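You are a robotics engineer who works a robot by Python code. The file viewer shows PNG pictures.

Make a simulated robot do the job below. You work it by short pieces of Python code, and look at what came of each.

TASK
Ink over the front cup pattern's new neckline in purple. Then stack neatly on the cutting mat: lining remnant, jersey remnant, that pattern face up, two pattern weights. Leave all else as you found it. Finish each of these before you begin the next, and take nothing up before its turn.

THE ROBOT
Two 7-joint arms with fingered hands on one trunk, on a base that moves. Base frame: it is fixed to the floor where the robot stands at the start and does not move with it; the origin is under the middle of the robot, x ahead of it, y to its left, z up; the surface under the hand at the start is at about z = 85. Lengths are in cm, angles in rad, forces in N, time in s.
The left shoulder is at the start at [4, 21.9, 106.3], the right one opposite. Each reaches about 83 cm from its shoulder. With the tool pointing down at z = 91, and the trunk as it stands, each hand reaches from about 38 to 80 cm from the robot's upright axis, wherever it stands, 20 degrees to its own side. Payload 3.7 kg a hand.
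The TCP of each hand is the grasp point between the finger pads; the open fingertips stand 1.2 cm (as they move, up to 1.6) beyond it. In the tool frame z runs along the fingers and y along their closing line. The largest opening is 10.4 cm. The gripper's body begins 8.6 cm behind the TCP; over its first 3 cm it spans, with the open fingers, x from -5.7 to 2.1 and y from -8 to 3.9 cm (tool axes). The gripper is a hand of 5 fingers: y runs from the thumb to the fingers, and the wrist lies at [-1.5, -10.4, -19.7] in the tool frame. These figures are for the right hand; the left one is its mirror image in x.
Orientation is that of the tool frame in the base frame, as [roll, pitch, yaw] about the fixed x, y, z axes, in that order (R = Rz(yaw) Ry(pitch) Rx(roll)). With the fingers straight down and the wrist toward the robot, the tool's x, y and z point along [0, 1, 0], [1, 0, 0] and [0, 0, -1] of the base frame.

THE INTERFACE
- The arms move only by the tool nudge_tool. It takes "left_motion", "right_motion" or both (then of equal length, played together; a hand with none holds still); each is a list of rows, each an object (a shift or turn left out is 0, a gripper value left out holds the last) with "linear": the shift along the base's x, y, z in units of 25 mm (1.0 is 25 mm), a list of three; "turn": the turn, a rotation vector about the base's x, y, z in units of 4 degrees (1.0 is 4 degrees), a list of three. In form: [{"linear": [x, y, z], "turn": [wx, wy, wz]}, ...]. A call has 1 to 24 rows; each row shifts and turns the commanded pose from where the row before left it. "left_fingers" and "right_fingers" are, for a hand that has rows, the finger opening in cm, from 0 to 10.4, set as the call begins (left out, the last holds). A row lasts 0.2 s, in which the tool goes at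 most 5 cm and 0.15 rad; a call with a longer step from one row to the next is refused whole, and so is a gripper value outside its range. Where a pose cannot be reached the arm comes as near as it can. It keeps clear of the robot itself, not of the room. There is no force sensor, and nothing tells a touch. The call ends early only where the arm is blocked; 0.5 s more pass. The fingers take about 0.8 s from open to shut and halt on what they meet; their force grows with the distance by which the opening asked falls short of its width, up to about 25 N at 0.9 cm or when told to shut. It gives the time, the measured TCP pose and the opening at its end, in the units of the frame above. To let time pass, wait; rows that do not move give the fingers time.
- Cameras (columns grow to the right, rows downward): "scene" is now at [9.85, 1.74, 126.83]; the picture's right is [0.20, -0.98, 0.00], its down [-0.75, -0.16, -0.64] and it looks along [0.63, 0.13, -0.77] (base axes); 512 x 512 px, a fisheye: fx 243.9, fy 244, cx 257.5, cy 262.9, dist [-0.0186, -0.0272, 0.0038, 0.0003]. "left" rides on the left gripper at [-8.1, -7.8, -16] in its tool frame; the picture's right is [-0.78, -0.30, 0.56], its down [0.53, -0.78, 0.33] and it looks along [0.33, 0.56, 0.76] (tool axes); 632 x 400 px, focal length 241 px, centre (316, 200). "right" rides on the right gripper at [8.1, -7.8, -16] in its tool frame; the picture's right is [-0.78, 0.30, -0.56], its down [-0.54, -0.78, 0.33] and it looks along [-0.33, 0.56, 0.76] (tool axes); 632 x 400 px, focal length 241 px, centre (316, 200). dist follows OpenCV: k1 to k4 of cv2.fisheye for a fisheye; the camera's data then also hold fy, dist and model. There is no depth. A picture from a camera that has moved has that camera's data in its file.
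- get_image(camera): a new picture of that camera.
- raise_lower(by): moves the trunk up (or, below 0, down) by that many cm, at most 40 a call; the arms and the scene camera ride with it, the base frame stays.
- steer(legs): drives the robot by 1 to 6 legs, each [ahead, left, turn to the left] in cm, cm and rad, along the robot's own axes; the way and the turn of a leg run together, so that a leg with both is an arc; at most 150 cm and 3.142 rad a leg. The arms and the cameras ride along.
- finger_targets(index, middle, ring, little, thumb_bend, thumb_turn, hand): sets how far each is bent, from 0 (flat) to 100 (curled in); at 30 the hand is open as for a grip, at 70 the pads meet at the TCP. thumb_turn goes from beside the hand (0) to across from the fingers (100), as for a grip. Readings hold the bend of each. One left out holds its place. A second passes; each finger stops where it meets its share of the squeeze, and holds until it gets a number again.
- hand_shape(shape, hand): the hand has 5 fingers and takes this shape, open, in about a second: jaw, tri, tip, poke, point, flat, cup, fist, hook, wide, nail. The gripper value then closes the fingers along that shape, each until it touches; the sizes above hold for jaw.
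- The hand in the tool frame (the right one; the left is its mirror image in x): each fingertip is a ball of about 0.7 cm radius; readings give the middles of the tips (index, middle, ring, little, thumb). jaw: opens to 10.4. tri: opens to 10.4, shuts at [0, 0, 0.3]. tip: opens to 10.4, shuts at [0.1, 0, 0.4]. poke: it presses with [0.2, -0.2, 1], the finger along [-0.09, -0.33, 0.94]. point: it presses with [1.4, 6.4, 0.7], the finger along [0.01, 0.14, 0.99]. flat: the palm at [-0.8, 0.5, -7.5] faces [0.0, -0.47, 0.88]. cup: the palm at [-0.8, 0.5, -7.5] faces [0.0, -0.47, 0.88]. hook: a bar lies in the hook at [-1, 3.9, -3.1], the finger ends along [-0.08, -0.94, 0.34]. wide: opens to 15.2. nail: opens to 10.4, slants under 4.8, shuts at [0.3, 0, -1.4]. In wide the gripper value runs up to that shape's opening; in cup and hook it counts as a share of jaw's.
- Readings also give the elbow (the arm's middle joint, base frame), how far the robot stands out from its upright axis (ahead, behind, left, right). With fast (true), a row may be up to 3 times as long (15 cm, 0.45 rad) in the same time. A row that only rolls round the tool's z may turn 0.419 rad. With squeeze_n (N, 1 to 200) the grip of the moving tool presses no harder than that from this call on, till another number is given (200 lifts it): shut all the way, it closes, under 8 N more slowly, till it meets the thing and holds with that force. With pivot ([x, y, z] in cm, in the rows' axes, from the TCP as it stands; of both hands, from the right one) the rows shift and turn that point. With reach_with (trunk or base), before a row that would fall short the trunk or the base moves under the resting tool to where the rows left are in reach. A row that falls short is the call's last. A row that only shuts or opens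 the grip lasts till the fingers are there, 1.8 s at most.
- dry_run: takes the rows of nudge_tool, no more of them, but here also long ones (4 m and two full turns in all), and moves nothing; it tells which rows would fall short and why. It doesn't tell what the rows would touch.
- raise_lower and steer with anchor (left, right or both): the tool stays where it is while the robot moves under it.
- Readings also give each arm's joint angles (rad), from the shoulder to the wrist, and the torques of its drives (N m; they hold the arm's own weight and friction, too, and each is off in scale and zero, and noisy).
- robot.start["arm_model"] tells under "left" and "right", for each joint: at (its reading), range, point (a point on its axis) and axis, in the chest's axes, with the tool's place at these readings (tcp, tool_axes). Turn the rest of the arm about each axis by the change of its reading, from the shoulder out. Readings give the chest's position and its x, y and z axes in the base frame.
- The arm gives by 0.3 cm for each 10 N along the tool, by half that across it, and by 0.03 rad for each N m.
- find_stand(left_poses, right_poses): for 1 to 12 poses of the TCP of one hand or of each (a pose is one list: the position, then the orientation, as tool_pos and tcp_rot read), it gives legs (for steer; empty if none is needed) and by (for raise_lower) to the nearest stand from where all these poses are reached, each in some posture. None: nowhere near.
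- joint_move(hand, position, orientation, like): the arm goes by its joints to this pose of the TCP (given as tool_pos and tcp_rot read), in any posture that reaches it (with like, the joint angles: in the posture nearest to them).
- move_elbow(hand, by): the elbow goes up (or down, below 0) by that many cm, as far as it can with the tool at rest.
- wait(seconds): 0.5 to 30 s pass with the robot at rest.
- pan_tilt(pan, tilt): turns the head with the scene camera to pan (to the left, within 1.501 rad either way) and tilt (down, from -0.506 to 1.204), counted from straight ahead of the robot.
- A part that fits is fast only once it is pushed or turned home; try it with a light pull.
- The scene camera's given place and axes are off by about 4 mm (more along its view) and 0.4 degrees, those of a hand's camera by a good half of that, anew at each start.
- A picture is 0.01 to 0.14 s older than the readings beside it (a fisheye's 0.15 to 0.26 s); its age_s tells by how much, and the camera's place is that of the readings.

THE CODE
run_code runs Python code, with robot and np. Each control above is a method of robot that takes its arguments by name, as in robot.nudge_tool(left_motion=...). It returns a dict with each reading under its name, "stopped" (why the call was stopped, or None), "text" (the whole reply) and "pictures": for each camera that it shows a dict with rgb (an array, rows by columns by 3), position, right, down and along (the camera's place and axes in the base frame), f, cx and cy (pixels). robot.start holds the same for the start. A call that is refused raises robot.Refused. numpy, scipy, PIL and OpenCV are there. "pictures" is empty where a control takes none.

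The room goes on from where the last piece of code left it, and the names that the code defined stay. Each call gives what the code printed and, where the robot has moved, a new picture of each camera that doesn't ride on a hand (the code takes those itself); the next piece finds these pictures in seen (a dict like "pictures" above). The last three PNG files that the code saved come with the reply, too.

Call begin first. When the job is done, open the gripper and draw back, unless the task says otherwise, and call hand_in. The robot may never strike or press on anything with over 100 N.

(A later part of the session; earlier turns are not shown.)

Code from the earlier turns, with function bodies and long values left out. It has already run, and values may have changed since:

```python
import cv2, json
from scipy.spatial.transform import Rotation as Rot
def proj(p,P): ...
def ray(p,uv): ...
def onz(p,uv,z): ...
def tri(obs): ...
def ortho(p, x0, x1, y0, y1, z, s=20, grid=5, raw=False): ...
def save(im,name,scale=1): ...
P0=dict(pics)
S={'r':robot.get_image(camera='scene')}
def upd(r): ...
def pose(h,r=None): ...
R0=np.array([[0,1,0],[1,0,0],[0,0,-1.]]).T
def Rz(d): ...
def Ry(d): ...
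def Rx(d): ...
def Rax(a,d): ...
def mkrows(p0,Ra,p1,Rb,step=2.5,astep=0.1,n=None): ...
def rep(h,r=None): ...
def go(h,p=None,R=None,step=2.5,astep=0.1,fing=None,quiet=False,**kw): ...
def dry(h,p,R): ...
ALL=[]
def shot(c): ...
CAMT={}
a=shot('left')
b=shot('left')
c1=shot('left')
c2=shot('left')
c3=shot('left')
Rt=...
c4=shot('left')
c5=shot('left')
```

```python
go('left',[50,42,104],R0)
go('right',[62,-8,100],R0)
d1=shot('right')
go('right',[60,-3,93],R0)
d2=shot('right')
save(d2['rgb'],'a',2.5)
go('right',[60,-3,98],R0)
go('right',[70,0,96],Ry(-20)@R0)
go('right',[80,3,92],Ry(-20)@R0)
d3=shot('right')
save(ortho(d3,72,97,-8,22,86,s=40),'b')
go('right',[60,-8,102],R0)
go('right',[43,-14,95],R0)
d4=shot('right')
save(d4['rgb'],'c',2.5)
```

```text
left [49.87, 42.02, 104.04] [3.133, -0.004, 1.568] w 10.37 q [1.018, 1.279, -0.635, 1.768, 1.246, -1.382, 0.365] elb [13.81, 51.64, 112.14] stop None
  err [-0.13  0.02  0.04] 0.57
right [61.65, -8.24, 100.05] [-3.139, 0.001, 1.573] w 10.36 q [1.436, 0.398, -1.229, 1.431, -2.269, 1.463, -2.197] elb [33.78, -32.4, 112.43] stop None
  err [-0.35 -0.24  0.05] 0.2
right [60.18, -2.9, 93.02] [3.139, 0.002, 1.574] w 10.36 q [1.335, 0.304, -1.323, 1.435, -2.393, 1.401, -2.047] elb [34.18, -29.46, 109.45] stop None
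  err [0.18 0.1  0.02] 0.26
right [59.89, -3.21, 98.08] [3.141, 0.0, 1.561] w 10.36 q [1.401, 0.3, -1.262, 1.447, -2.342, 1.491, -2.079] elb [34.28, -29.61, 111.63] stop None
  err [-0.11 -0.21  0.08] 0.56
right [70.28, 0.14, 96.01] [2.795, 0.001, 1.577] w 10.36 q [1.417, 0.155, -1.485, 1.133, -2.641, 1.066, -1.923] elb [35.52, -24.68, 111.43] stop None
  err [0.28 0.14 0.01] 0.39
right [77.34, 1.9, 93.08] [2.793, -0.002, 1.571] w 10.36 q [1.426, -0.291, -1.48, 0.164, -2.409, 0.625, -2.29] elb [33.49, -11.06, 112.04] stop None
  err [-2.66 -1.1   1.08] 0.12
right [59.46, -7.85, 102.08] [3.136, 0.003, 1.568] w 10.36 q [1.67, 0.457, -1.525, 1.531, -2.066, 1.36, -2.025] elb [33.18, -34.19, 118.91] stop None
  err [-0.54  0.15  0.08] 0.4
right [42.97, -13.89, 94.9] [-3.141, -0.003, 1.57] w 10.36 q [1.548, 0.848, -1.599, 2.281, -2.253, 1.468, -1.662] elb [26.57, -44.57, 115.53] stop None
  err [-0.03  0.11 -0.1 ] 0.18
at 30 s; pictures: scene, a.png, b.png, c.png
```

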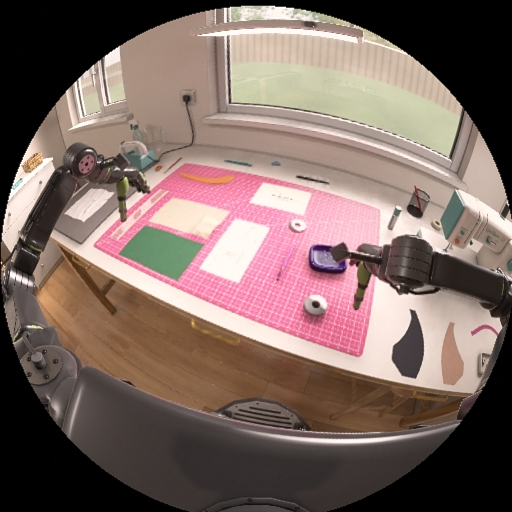

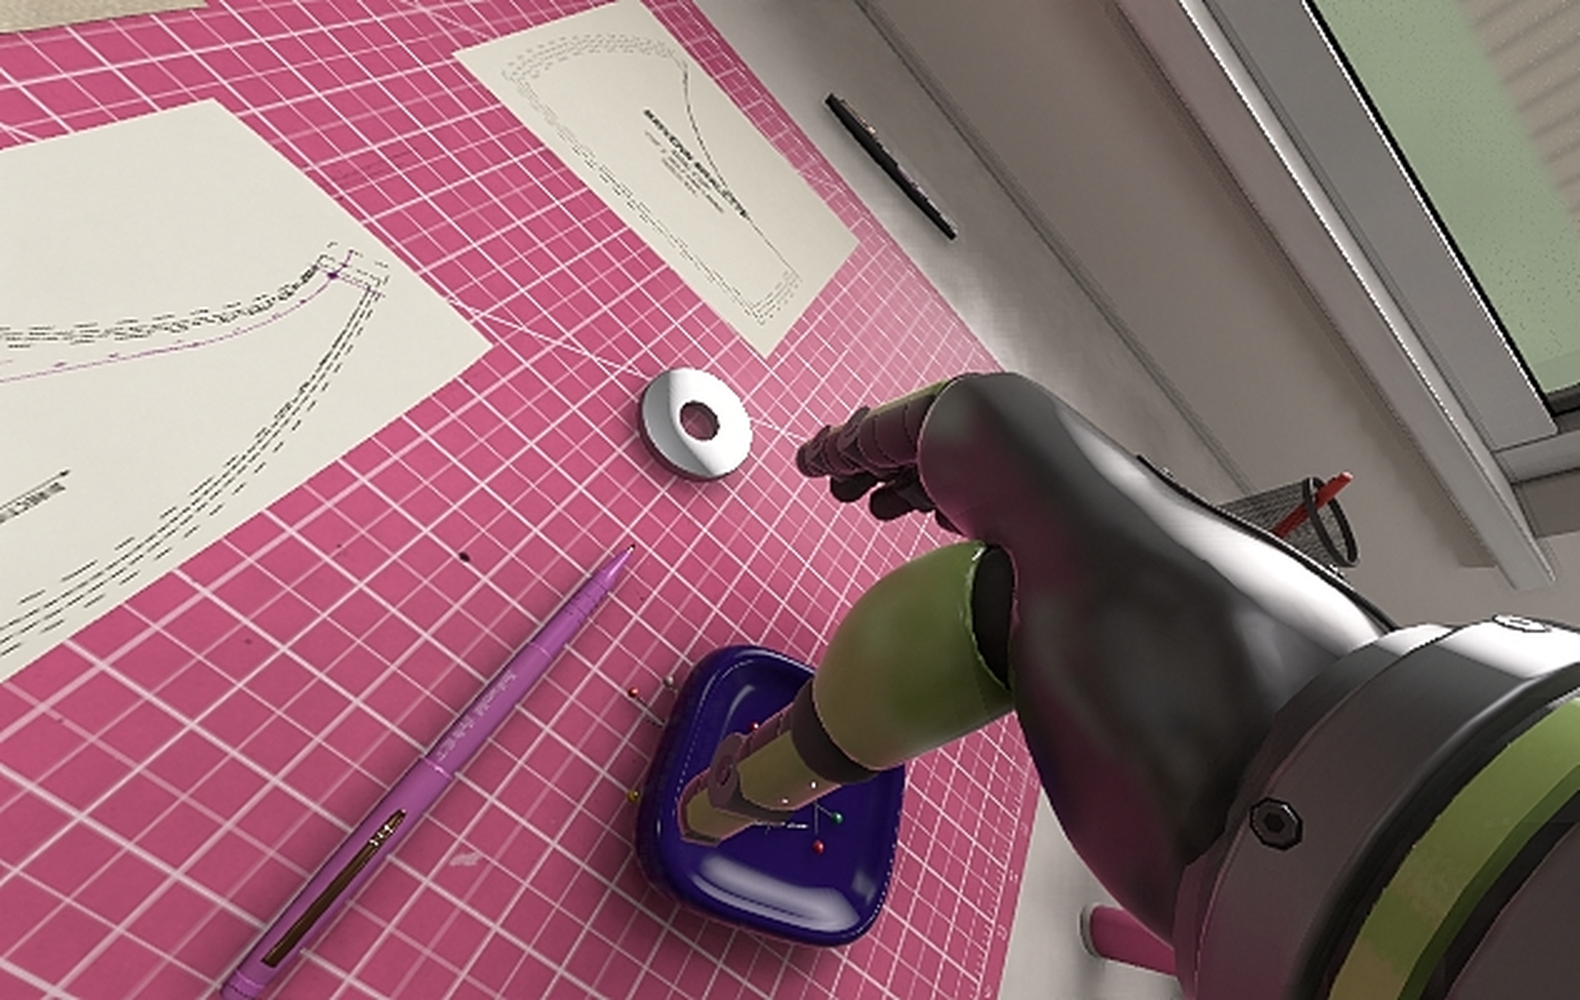

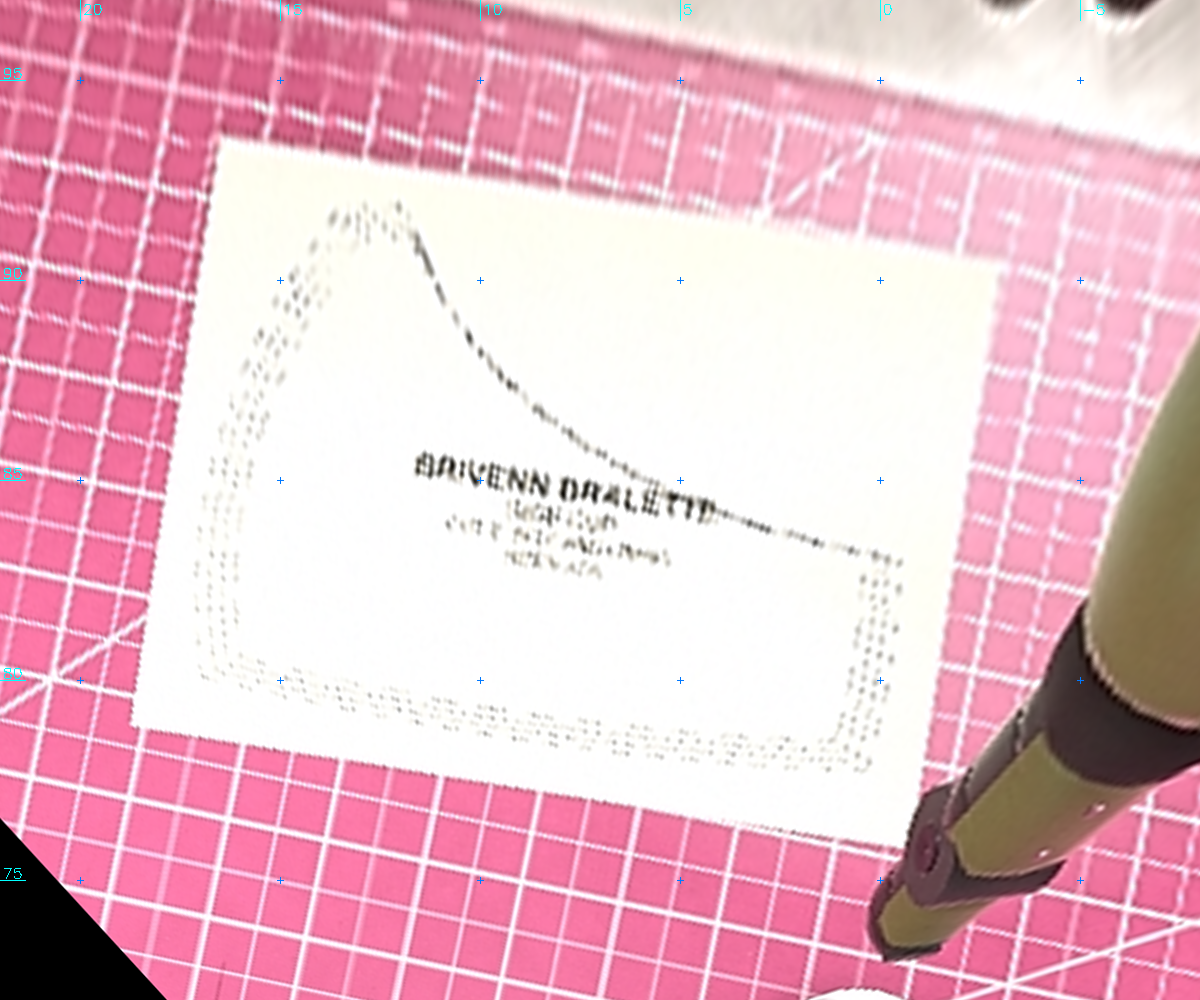

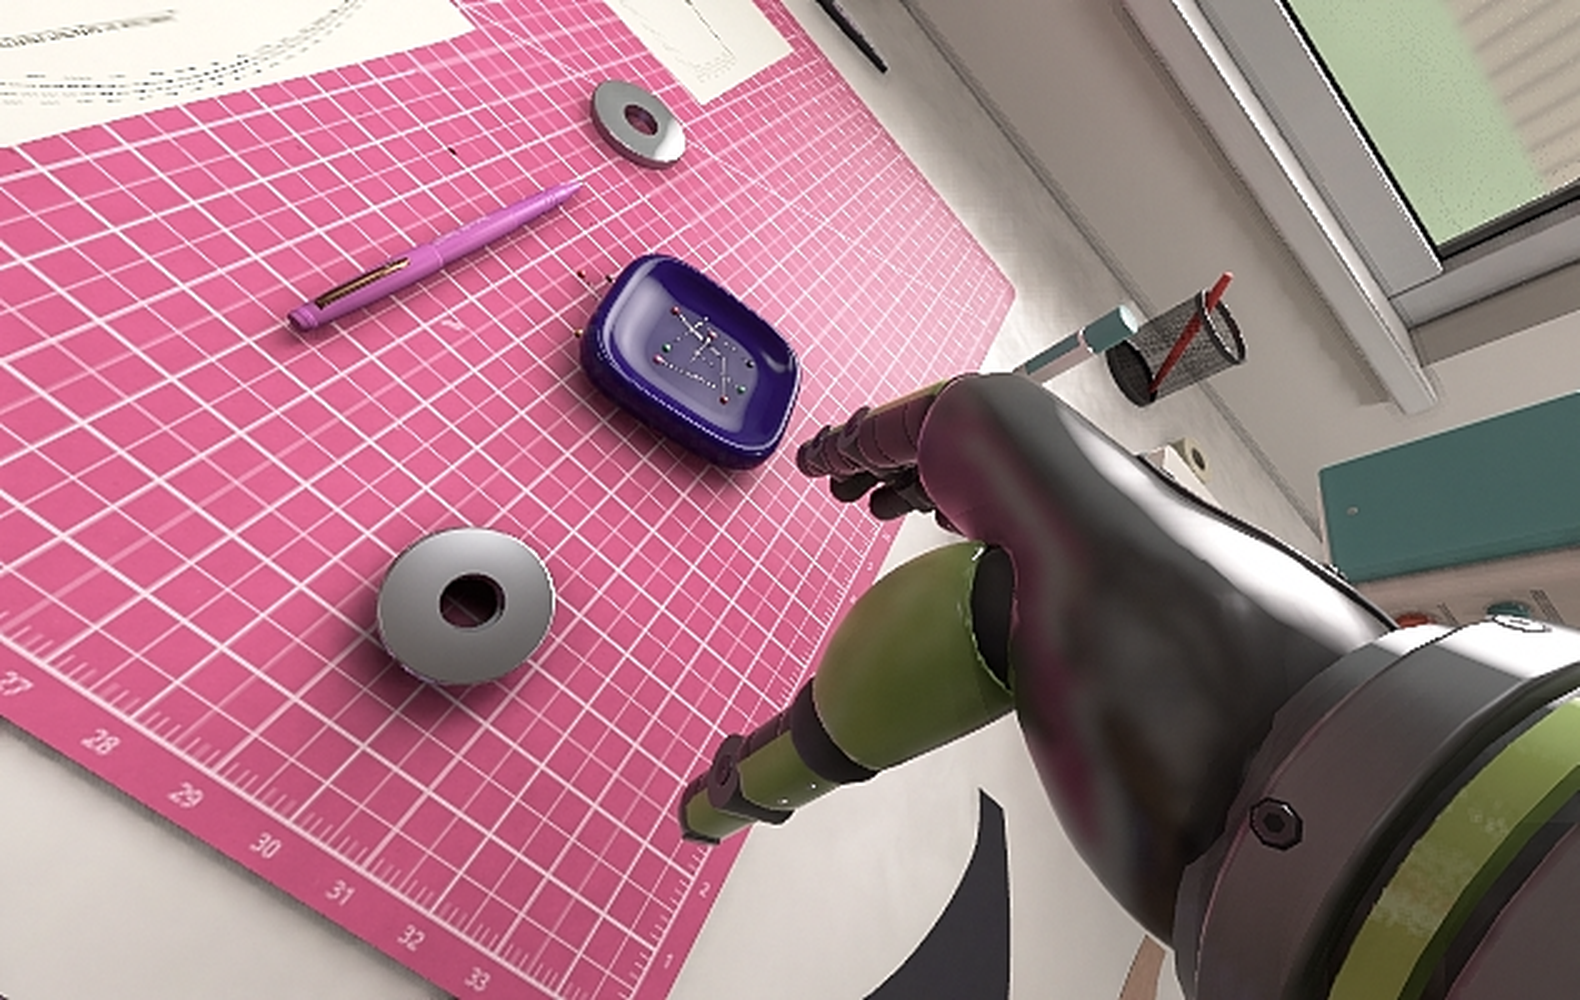

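```python
from scipy.optimize import least_squares, minimize
from scipy import ndimage as ndi
def pinkmask(rgb):
    f=cv2.GaussianBlur(rgb.astype(np.float32),(0,0),2.0)
    return (f[...,0]>1.22*f[...,1])&(f[...,2]>1.08*f[...,1])&(f[...,0]>1.12*f[...,2])&(f[...,0]>110)
def gridfit(p,z=86):
    g=p['rgb'][...,1].astype(np.float32); hp=g-cv2.GaussianBlur(g,(0,0),4)
    m=ndi.binary_erosion(pinkmask(p['rgb']),iterations=3)
    v,u=np.nonzero(m); X=onz(p,np.stack([u,v],-1),z); w=hp[v,u]
    ok=np.linalg.norm(X-p['position'],axis=1)<36; X=X[ok]; w=w[ok]
    out=[]
    for ax in (0,1):
        best=None
        for ang in np.arange(-13,-9.5,0.1):
            a=np.radians(ang); d=[np.cos(a),np.sin(a)] if ax==0 else [-np.sin(a),np.cos(a)]
            t=(X[:,:2]-[55,15])@d
            for pit in np.arange(2.44,2.66,0.01):
                s=np.sum(w*np.exp(2j*np.pi*t/(pit/2)))
                if best is None or abs(s)>best[0]:
                    s1=np.sum(w*np.exp(2j*np.pi*t/pit))
                    best=(abs(s),round(ang,2),round(pit,3),round(np.angle(s)/2/np.pi*pit/2,2),round(np.angle(s1)/2/np.pi*pit,2))
        out.append(best[1:])
    return out
for p in [a,b,c1,d1,d2,d4]: print(p['cam'],p['position'],gridfit(p))
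```

```text
left [ 52.25  19.71 116.07] [(np.float64(-11.9), np.float64(2.51), np.float64(0.6), np.float64(0.68)), (np.float64(-11.9), np.float64(2.5), np.float64(-0.47), np.float64(0.54))]
left [ 53.94  19.01 106.94] [(np.float64(-11.8), np.float64(2.49), np.float64(0.61), np.float64(0.6)), (np.float64(-11.7), np.float64(2.48), np.float64(-0.51), np.float64(0.55))]
left [ 47.21  19.83 106.44] [(np.float64(-11.9), np.float64(2.48), np.float64(0.48), np.float64(0.56)), (np.float64(-11.8), np.float64(2.47), np.float64(-0.49), np.float64(0.54))]
right [ 53.96  -0.2  116.  ] [(np.float64(-11.9), np.float64(2.52), np.float64(-0.45), np.float64(0.78)), (np.float64(-11.7), np.float64(2.51), np.float64(-0.45), np.float64(0.72))]
right [ 52.25   4.71 108.84] [(np.float64(-12.1), np.float64(2.51), np.float64(-0.46), np.float64(0.8)), (np.float64(-11.8), np.float64(2.5), np.float64(0.48), np.float64(0.35))]
right [ 35.25  -6.07 110.91] [(np.float64(-12.0), np.float64(2.51), np.float64(0.61), np.float64(0.62)), (np.float64(-11.8), np.float64(2.51), np.float64(0.62), np.float64(0.66))]
at 30 s; pictures: none, as the robot has not moved
```

```python
def matR(m): return Rot.from_euler('xyz',[m[4],m[5],m[3]]).as_matrix()
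ang=np.radians(-11.85)
o=np.array([55,15])+0.65*np.array([np.cos(ang),np.sin(ang)])+0.57*np.array([-np.sin(ang),np.cos(ang)])
MAT=np.array([o[0],o[1],85.55,ang,0,0])
def m2w(uv,m=None,h=0):
    m=MAT if m is None else m
    uv=np.asarray(uv,float); P=np.concatenate([uv[...,:2],np.full(uv.shape[:-1]+(1,),h)],-1) if uv.shape[-1]==2 else uv
    return P@matR(m).T+m[:3]
def w2m(P,m=None):
    m=MAT if m is None else m
    return (np.asarray(P,float)-m[:3])@matR(m)
def corr(p,d):
    B=np.array([p['right'],p['down'],p['along']]).T
    U,_,Vt=np.linalg.svd(B); B=U@Vt
    q=dict(p); q['position']=p['position']+B@d[:3]; B2=B@Rot.from_rotvec(d[3:6]).as_matrix()
    q['right'],q['down'],q['along']=B2.T
    return q
def detect(p,maxd=40):
    g=p['rgb'][...,1].astype(np.float32); pm=ndi.binary_erosion(pinkmask(p['rgb']),iterations=1).astype(np.float32)
    t=np.linspace(-0.62,0.62,32); UU,VV=np.meshgrid(t,t,indexing='ij'); res=[]
    for i in range(-7,17):
        for j in range(-14,21):
            c=np.array([i,j])*2.54; W=m2w(c)
            if np.linalg.norm(W-p['position'])>maxd: continue
            uv0=proj(p,W)
            if not(np.isfinite(uv0).all() and 5<uv0[0]<p['rgb'].shape[1]-5 and 5<uv0[1]<p['rgb'].shape[0]-5): continue
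            uv=proj(p,m2w(np.stack([UU+c[0],VV+c[1]],-1))).astype(np.float32)
            if cv2.remap(pm,uv[...,0],uv[...,1],cv2.INTER_LINEAR).mean()<0.97: continue
            pa=cv2.remap(g,uv[...,0],uv[...,1],cv2.INTER_LINEAR); off=[]
            for ax in (1,0):
                pr=pa.mean(ax); pr=pr-np.percentile(pr,25); k=np.argmax(ndi.gaussian_filter1d(pr,1.5))
                if k<4 or k>27 or pr[k]<20: break
                w=np.clip(pr-0.3*pr[k],0,None)*(abs(np.arange(32)-k)<=5); off.append((w*t).sum()/w.sum())
            if len(off)==2: res.append([c[0],c[1],*proj(p,m2w(c+off))])
    return np.array(res).reshape(-1,4)
for c in ['left','right']: P0[c]['cam']=c
views=[P0['left'],P0['right']]+[p for p in ALL if p['cam']!='scene']
det=[detect(p) for p in views]; print([len(d) for d in det])
def resid(x):
    out=[]
    for p,d in zip(views,det):
        q=corr(p,x[6:12] if p['cam']=='left' else x[12:18])
        out.append((proj(q,m2w(d[:,:2],x[:6]))-d[:,2:]).ravel())
    out.append(x[6:18]/np.array([.25,.25,.25,.005,.005,.005]*2)*2)
    out.append(x[4:6]/0.0005*3)
    return np.concatenate(out)
sol=least_squares(resid,np.r_[MAT,np.zeros(12)],loss='soft_l1',f_scale=0.7,x_scale=[1,1,1,.03,.03,.03]*3)
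print(np.round(sol.x.reshape(3,6),4)); 
MAT=sol.x[:6]; CC={'left':sol.x[6:12],'right':sol.x[12:18]}
for p,d in zip(views,det):
    q=corr(p,CC[p['cam']]); e=onz(q,d[:,2:],MAT[2])-m2w(d[:,:2])
    f=least_squares(lambda x:(proj(corr(q,x),m2w(d[:,:2]))-d[:,2:]).ravel(),np.zeros(6),loss='soft_l1',f_scale=0.4)
    print(p['cam'],len(d),np.round(np.median(e,0),2),np.round(np.median(abs(f.fun)),2),np.round(corr(q,f.x)['position']-q['position'],2),np.round(np.degrees(f.x[3:]),2))
```

```text
[24, 85, 49, 63, 63, 45, 54, 37, 24, 73, 93, 68, 84]
[[ 5.56945e+01  1.53926e+01  8.52539e+01 -2.08400e-01 -4.00000e-04
   1.00000e-04]
 [ 2.13800e-01  9.71000e-02  1.28900e-01  1.10000e-03  3.40000e-03
   2.80000e-03]
 [-1.76700e-01  2.46300e-01  2.46200e-01 -6.30000e-03  2.80000e-03
  -6.20000e-03]]
left 24 [-0.01 -0.09  0.  ] 0.03 [-0.    0.04 -0.  ] [-0.04 -0.07 -0.02]
right 85 [ 0.03  0.   -0.01] 0.04 [-0.08 -0.08 -0.07] [ 0.1  -0.04  0.18]
left 49 [0.   0.01 0.  ] 0.03 [ 0.05 -0.01  0.03] [-0.13  0.07 -0.08]
left 63 [ 0.   -0.02  0.  ] 0.03 [ 0.06 -0.01  0.02] [-0.1   0.01  0.1 ]
left 63 [-0.03 -0.04  0.  ] 0.04 [-0.03  0.01  0.08] [-0.09 -0.02 -0.05]
left 45 [ 0.08 -0.01  0.01] 0.06 [ 0.05 -0.1  -0.04] [-0.17 -0.1   0.01]
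left 54 [0.11 0.18 0.01] 0.04 [-0.02 -0.19 -0.04] [-0.05  0.04 -0.  ]
left 37 [-0.09 -0.03  0.01] 0.04 [0.04 0.01 0.02] [-0.01  0.    0.02]
left 24 [-0.05 -0.01  0.02] 0.04 [ 0.14 -0.09  0.02] [-0.09 -0.11  0.14]
right 73 [ 0.06  0.14 -0.01] 0.04 [-0.09 -0.19 -0.03] [ 0.04 -0.    0.19]
right 93 [-0.01 -0.18 -0.  ] 0.06 [-0.03  0.08 -0.02] [ 0.14 -0.12  0.18]
right 68 [-0.   -0.02  0.  ] 0.08 [-0.04 -0.05 -0.03] [ 0.13 -0.01  0.12]
right 84 [-0.01  0.06 -0.01] 0.05 [-0.05 -0.14 -0.06] [ 0.12 -0.06  0.2 ]
at 30 s; pictures: none, as the robot has not moved
```

```python
def camB(p): 
    B=np.array([p['right'],p['down'],p['along']]).T; U,_,Vt=np.linalg.svd(B); return U@Vt
def pnp(p,verbose=False):
    q=corr(p,CC[p['cam']])
    for it in range(2):
        d=detect(q)
        if len(d)<8:
            if verbose: print('few',len(d))
            q['n']=0; return q
        f=least_squares(lambda x:np.r_[(proj(corr(q,x),m2w(d[:,:2]))-d[:,2:]).ravel(),x/np.array([.3,.3,.3,.01,.01,.01])*0.05],np.zeros(6),loss='soft_l1',f_scale=0.15)
        q=corr(q,f.x)
    q['n']=len(d); q['res']=np.median(abs(f.fun))
    q['mp']=w2m(q['position']); q['mB']=matR(MAT).T@camB(q)
    if verbose: print('pnp',len(d),round(q['res'],3),np.round(q['position']-corr(p,CC[p['cam']])['position'],2))
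    return q
def handeye(vs,qs):
    def res(x):
        out=[]
        for p,q in zip(vs,qs):
            if q['n']<15: continue
            c=corr(p,x[6:12] if p['cam']=='left' else x[12:18])
            out.append((c['position']-m2w(q['mp'],x[:6]))/0.07)
            out.append(Rot.from_matrix(camB(c)@(matR(x[:6])@q['mB']).T).as_rotvec()/0.0015)
        out.append(x[6:18]/np.array([.15,.15,.15,.003,.003,.003]*2)); out.append(x[4:6]/0.0005)
        return np.concatenate(out)
    s=least_squares(res,np.r_[MAT,CC['left'],CC['right']])
    sd=np.sqrt(np.diag(np.linalg.inv(s.jac.T@s.jac)))
    print(np.round(s.x.reshape(3,6),4)); print('sd',np.round(sd[:6],4),'rms',np.sqrt(np.mean(s.fun**2)))
    return s.x
qs=[pnp(p) for p in views]
x=handeye(views,qs)
MAT=x[:6]; CC={'left':x[6:12],'right':x[12:18]}
qs=[pnp(p,True) for p in views]
```

```text
[[ 5.57253e+01  1.54736e+01  8.54350e+01 -2.06400e-01  1.00000e-04
  -2.00000e-04]
 [ 8.25000e-02  3.02000e-02  1.30000e-03 -1.30000e-03  1.80000e-03
   1.50000e-03]
 [-8.67000e-02  1.98300e-01  1.46700e-01 -2.90000e-03  1.00000e-03
  -4.20000e-03]]
sd [0.0795 0.0793 0.0878 0.0012 0.0005 0.0005] rms 0.7120938113673584
pnp 24 0.025 [-0.06  0.01 -0.01]
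pnp 86 0.034 [-0.03 -0.02 -0.05]
pnp 50 0.023 [0.04 0.03 0.02]
pnp 63 0.033 [0.06 0.04 0.  ]
pnp 65 0.037 [-0.04  0.04  0.07]
pnp 46 0.049 [ 0.01 -0.06 -0.05]
pnp 56 0.032 [-0.06 -0.13 -0.04]
pnp 37 0.037 [0.01 0.12 0.03]
pnp 25 0.021 [ 0.07 -0.04  0.03]
pnp 100 0.043 [-0.05 -0.11  0.01]
pnp 90 0.051 [0.   0.15 0.02]
pnp 74 0.067 [0.04 0.05 0.02]
pnp 104 0.042 [ 0.02 -0.1  -0.03]
at 30 s; pictures: none, as the robot has not moved
```

```python
def inmat(q):
    m=dict(q); m['position']=w2m(q['position']); B=matR(MAT).T@camB(q); m['right'],m['down'],m['along']=B.T; return m
def mo(q,u0,u1,v0,v1,h=0.0,s=40,grid=2,raw=False): return ortho(inmat(q),u0,u1,v0,v1,h,s=s,grid=grid,raw=raw)
Q={k:pnp(v) for k,v in dict(a=a,b=b,c1=c1,c2=c2,c3=c3,c4=c4,c5=c5,d1=d1,d2=d2,d3=d3,d4=d4,L=P0['left'],R=P0['right']).items()}
save(np.hstack([mo(Q['b'],-12,14,-6,10,0.03,s=50),mo(Q['c1'],-12,14,-6,10,0.03,s=50)]),'a')
save(np.hstack([mo(Q[k],-8,12,-18,-10,0.55,s=50) for k in ['d2','d4','d1','L']]),'b')
save(mo(Q['L'],-24,42,-40,56,0,s=16,grid=5),'c')
```

```text
at 30 s; pictures: a.png, b.png, c.png
```

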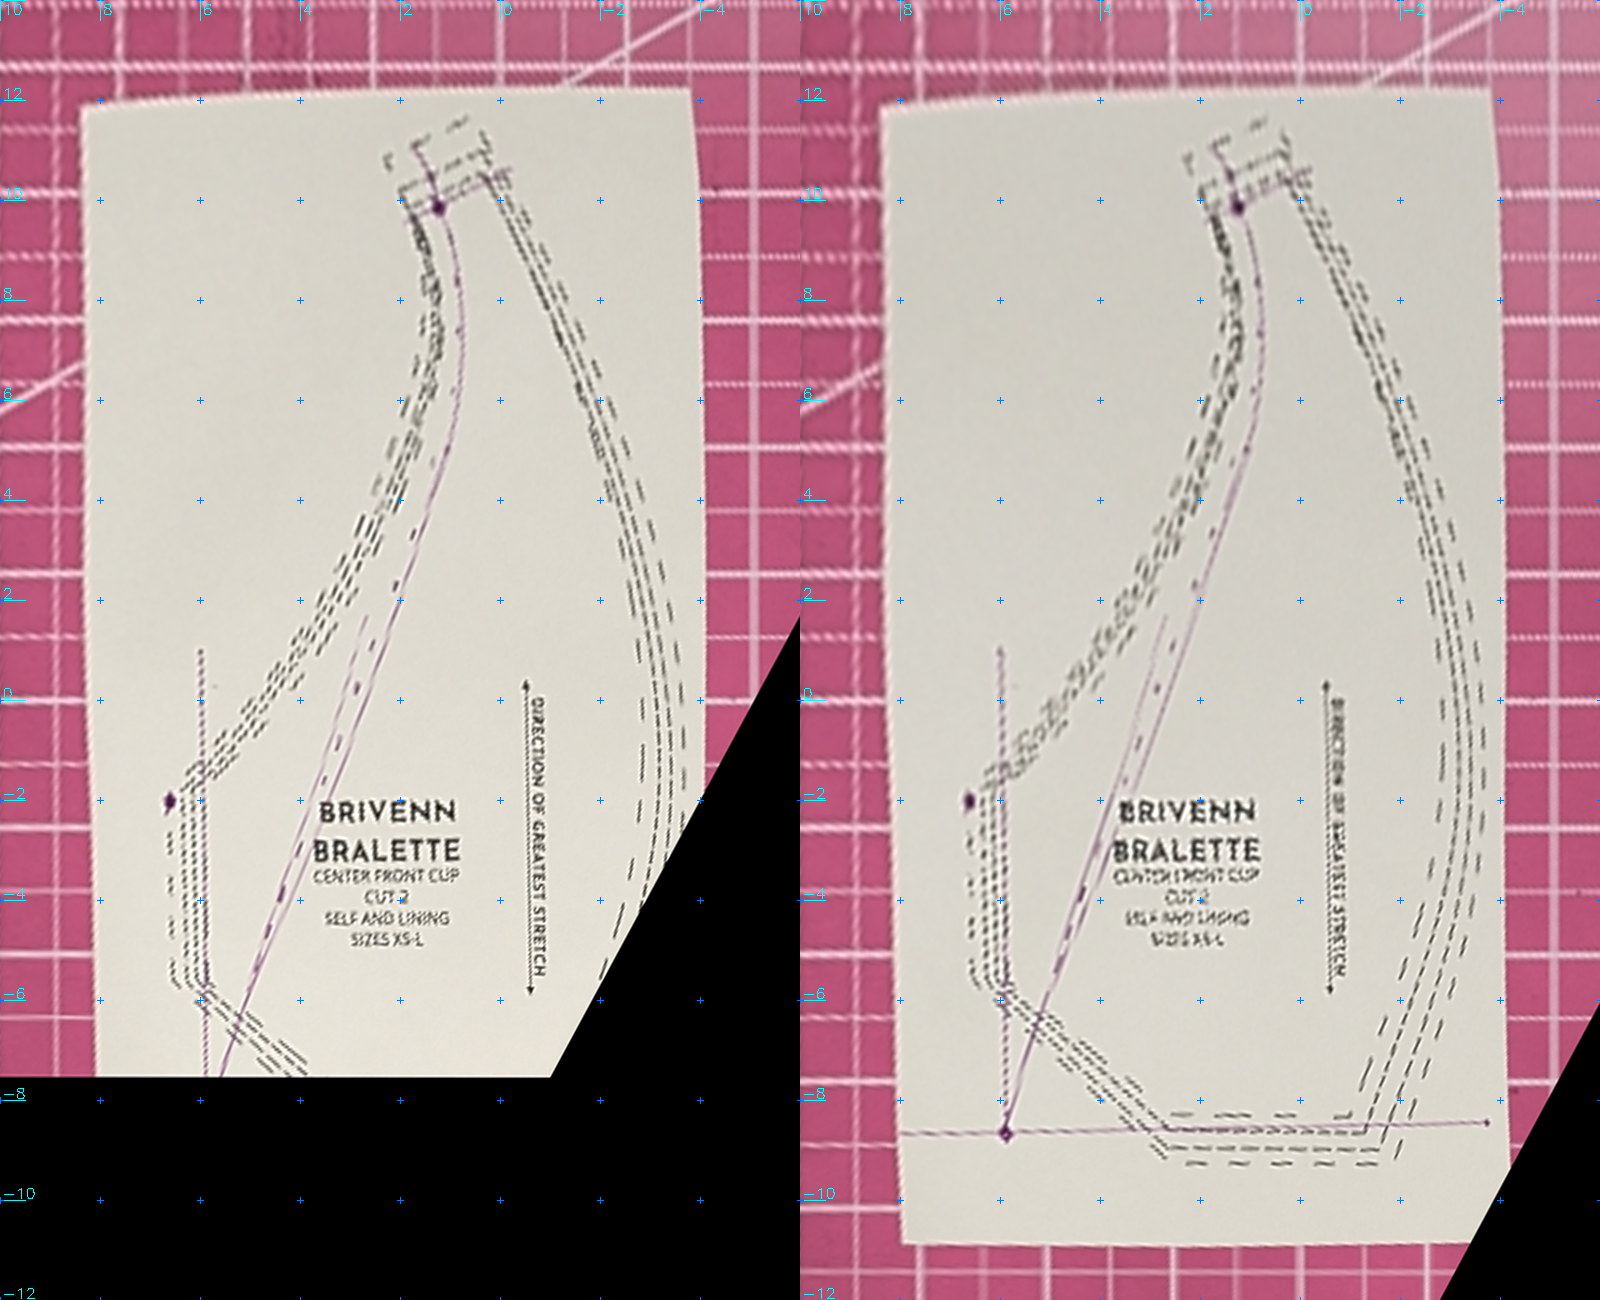

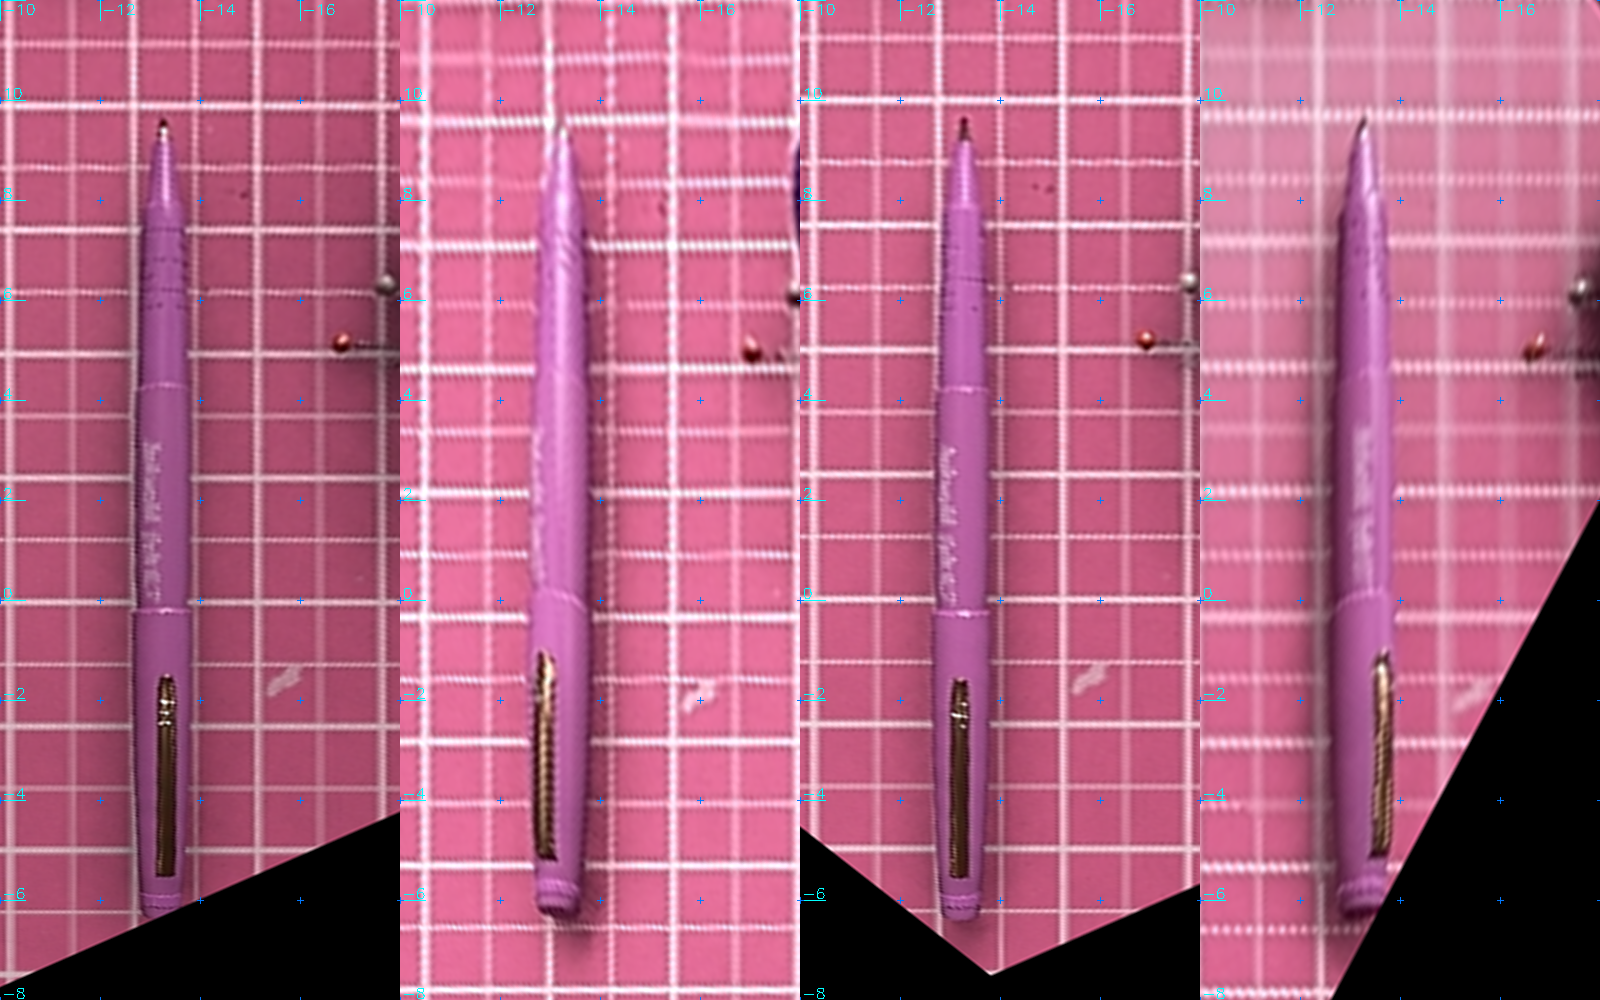

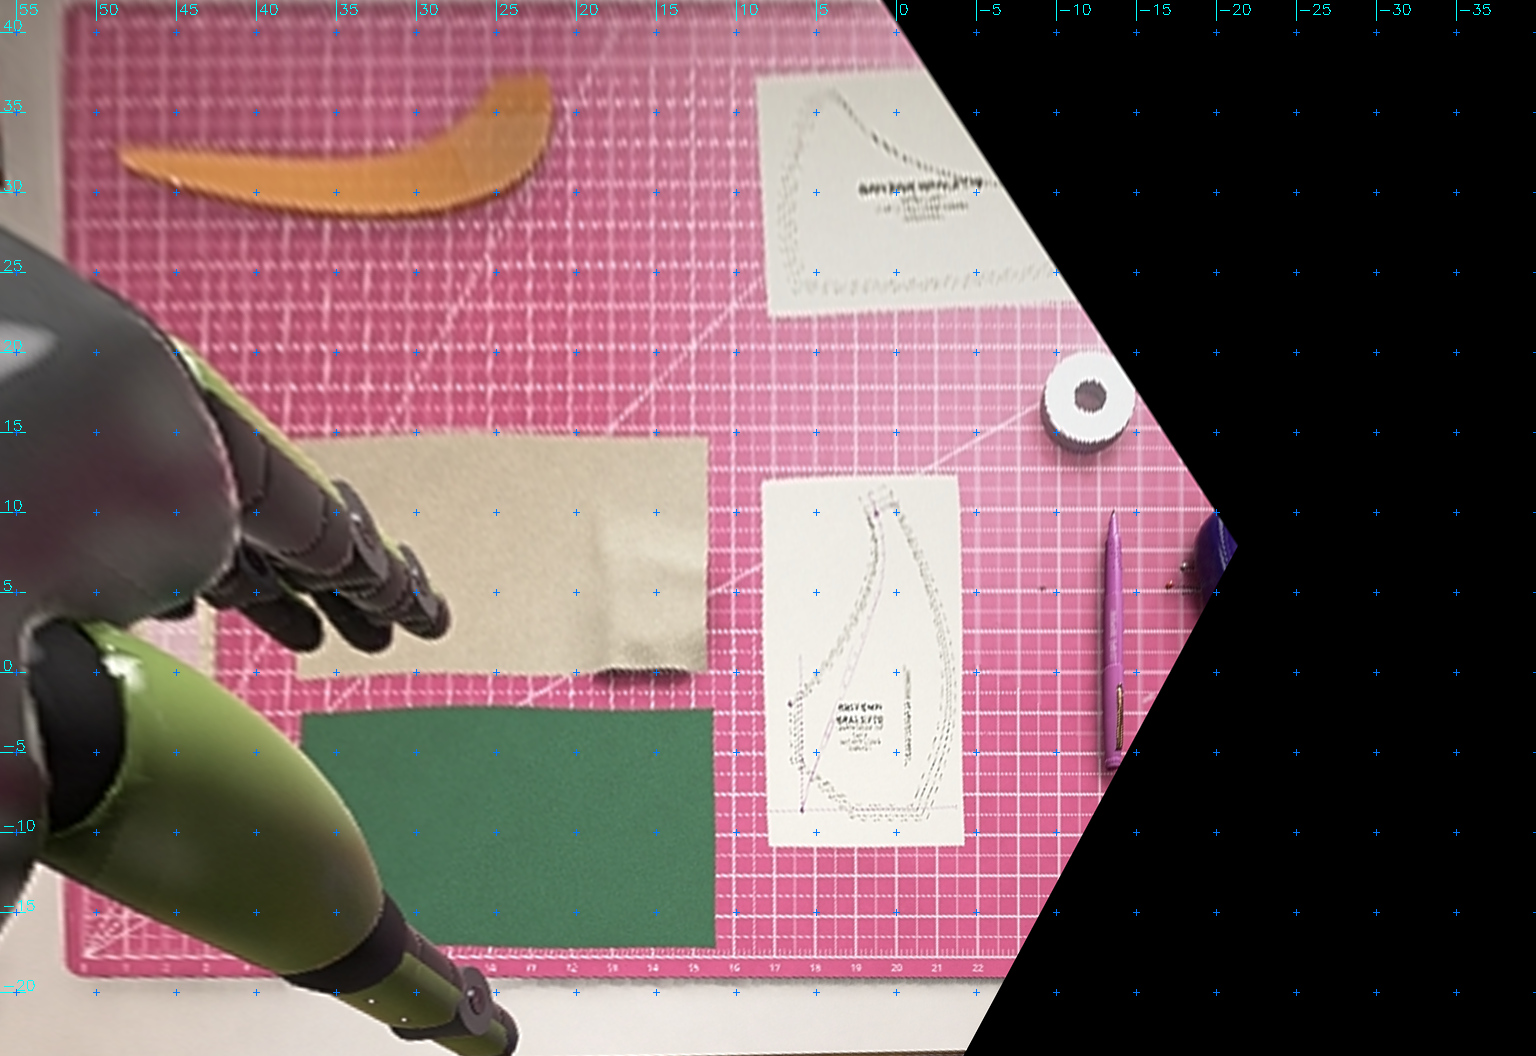

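```python
AM=robot.start['arm_model']
def fk(h,q):
    m=AM[h]; R=np.eye(3); t=np.zeros(3); pts=[]
    for i in range(7):
        a=np.array(m['axis'][i]); a=a/np.linalg.norm(a); p=np.array(m['point'][i])
        pts.append(R@p+t)
        Ri=Rot.from_rotvec(a*(q[i]-m['at'][i])).as_matrix()
        t=R@(p-Ri@p)+t; R=R@Ri
    return R@np.array(m['tcp'])+t, R@np.array(m['tool_axes']).T, np.array(pts)
def chest(r=None):
    r=r or S['r']; return np.array(r['chest position']),np.array(r['chest axes']).T
for h in ['left','right']:
    cp,cR=chest(); p,R,_=fk(h,S['r'][h+'_joint angles']); print(np.round(cR@p+cp-pose(h)[0],2),np.degrees(Rot.from_matrix(cR@R@pose(h)[1].T).magnitude()))
go('right',[45,-12,106],R0)
Z=[{'linear':[0,0,0]}]
for sh in ['jaw','tri','tip','nail']:
    upd(robot.hand_shape(shape=sh,hand='right'))
    for w in [7,4.5,3,1.1,0]:
        r=upd(robot.nudge_tool(right_motion=Z*3,right_fingers=w))
        print(sh,w,r['right_grip_width'],r['right_bend'],r['right_fingertips'])
        if w==1.1: globals()['im_'+sh]=shot('right')['rgb'][120:380,200:460]
save(np.vstack([np.hstack([im_jaw,im_tri]),np.hstack([im_tip,im_nail])]),'a',2.5)
```

```text
[-0.21 -0.1   0.24] 0.1803835209551288
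[-0.13 -0.2   0.11] 0.1164435298600656
right [45.15, -12.12, 106.27] [-3.138, 0.001, 1.577] w 10.36 q [1.761, 0.749, -1.426, 2.129, -1.937, 1.593, -1.794] elb [27.96, -42.06, 120.86] stop None
  err [ 0.15 -0.12  0.27] 0.41
jaw 7 7.3 [43.0, 43.0, 43.0, 43.0, 41.0, 99.0] [[0.62, 4.34, 0.43], [-1.05, 4.17, 0.38], [-2.76, 4.35, 0.01], [-4.16, 4.37, -1.29], [-0.09, -4.3, 0.31]]
jaw 4.5 4.45 [53.0, 53.0, 53.0, 52.0, 54.0, 100.0] [[0.65, 2.85, 0.43], [-1.09, 2.99, 0.38], [-2.74, 2.99, 0.02], [-4.2, 3.2, -1.21], [-0.02, -3.03, 0.33]]
jaw 3 2.74 [59.0, 58.0, 58.0, 58.0, 60.0, 100.0] [[0.63, 2.25, 0.43], [-1.06, 2.18, 0.35], [-2.71, 2.27, -0.03], [-4.27, 2.49, -1.15], [0.0, -2.22, 0.25]]
jaw 1.1 1.03 [66.0, 66.0, 66.0, 66.0, 66.0, 100.0] [[0.62, 1.27, 0.39], [-1.07, 1.21, 0.32], [-2.76, 1.26, 0.02], [-4.35, 1.49, -1.16], [0.07, -1.21, 0.34]]
jaw 0 0.0 [72.0, 71.0, 71.0, 71.0, 71.0, 100.0] [[0.68, 0.16, 0.27], [-1.06, 0.23, 0.32], [-2.75, 0.48, 0.15], [-4.29, 0.59, -1.21], [0.05, 0.97, -0.23]]
tri 7 6.84 [43.0, 43.0, 95.0, 96.0, 44.0, 99.0] [[0.91, 4.26, 0.48], [-0.85, 4.19, 0.41], [-2.49, -0.65, -5.43], [-3.53, -0.79, -6.23], [0.01, -4.34, 0.31]]
tri 4.5 4.42 [53.0, 53.0, 95.0, 96.0, 53.0, 100.0] [[0.87, 2.94, 0.34], [-0.85, 2.92, 0.36], [-2.35, -0.66, -5.52], [-3.53, -0.79, -6.23], [0.02, -3.12, 0.38]]
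tri 3 2.83 [58.0, 58.0, 95.0, 96.0, 59.0, 100.0] [[0.9, 2.24, 0.39], [-0.9, 2.2, 0.35], [-2.41, -0.64, -5.52], [-3.73, -0.79, -6.27], [-0.01, -2.28, 0.2]]
tri 1.1 1.23 [66.0, 66.0, 95.0, 96.0, 66.0, 100.0] [[0.79, 1.29, 0.38], [-0.87, 1.3, 0.26], [-2.41, -0.64, -5.52], [-3.57, -0.81, -6.16], [-0.03, -1.37, 0.29]]
tri 0 0.01 [71.0, 72.0, 99.0, 100.0, 73.0, 100.0] [[0.8, 0.17, 0.41], [-1.11, 0.26, 0.25], [-2.54, -0.63, -6.12], [-3.58, -0.69, -6.63], [-0.06, -0.03, 0.1]]
tip 7 6.87 [43.0, 93.0, 95.0, 96.0, 44.0, 100.0] [[-0.02, 4.23, 0.48], [-0.86, -0.24, -4.65], [-2.51, -0.72, -5.58], [-3.58, -0.81, -6.19], [-0.01, -4.29, 0.34]]
tip 4.5 4.39 [52.0, 93.0, 95.0, 96.0, 54.0, 100.0] [[-0.05, 2.95, 0.47], [-0.86, -0.24, -4.65], [-2.51, -0.71, -5.51], [-3.69, -0.83, -6.09], [0.01, -3.03, 0.35]]
tip 3 3.23 [58.0, 93.0, 95.0, 96.0, 58.0, 100.0] [[0.01, 2.37, 0.43], [-0.9, -0.46, -4.74], [-2.51, -0.71, -5.51], [-3.69, -0.82, -6.22], [-0.06, -2.38, 0.31]]
tip 1.1 1.13 [66.0, 93.0, 95.0, 96.0, 66.0, 100.0] [[0.16, 1.17, 0.4], [-0.9, -0.46, -4.74], [-2.51, -0.71, -5.51], [-3.58, -0.78, -6.2], [0.06, -1.23, 0.28]]
tip 0 0.0 [70.0, 96.0, 98.0, 100.0, 70.0, 100.0] [[0.27, 0.16, 0.38], [-0.86, -0.35, -5.31], [-2.52, -0.66, -5.95], [-3.6, -0.78, -6.66], [-0.42, -0.36, 0.18]]
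nail 7 7.06 [43.0, 93.0, 95.0, 96.0, 44.0, 100.0] [[0.03, 4.18, 0.3], [-0.97, -0.32, -4.68], [-2.55, -0.7, -5.69], [-3.63, -0.8, -6.07], [-0.08, -4.32, 0.15]]
nail 4.5 4.38 [61.0, 93.0, 95.0, 96.0, 40.0, 100.0] [[0.12, 3.01, -1.27], [-0.97, -0.32, -4.68], [-2.55, -0.7, -5.69], [-3.75, -0.84, -6.15], [0.08, -2.98, -1.44]]
nail 3 3.03 [70.0, 93.0, 95.0, 96.0, 50.0, 100.0] [[0.17, 2.17, -1.34], [-0.97, -0.32, -4.68], [-2.55, -0.7, -5.69], [-3.67, -0.83, -6.09], [0.22, -2.32, -1.5]]
nail 1.1 1.03 [74.0, 93.0, 95.0, 96.0, 50.0, 100.0] [[0.3, 1.14, -1.37], [-0.94, -0.45, -4.61], [-2.47, -0.73, -5.51], [-3.55, -0.75, -6.08], [0.26, -1.34, -1.5]]
nail 0 0.01 [77.0, 96.0, 98.0, 99.0, 50.0, 100.0] [[0.45, 0.33, -1.36], [-0.75, -0.39, -5.21], [-2.55, -0.64, -5.95], [-3.55, -0.73, -6.62], [0.31, -0.67, -1.47]]
at 67 s; pictures: scene, a.png
```

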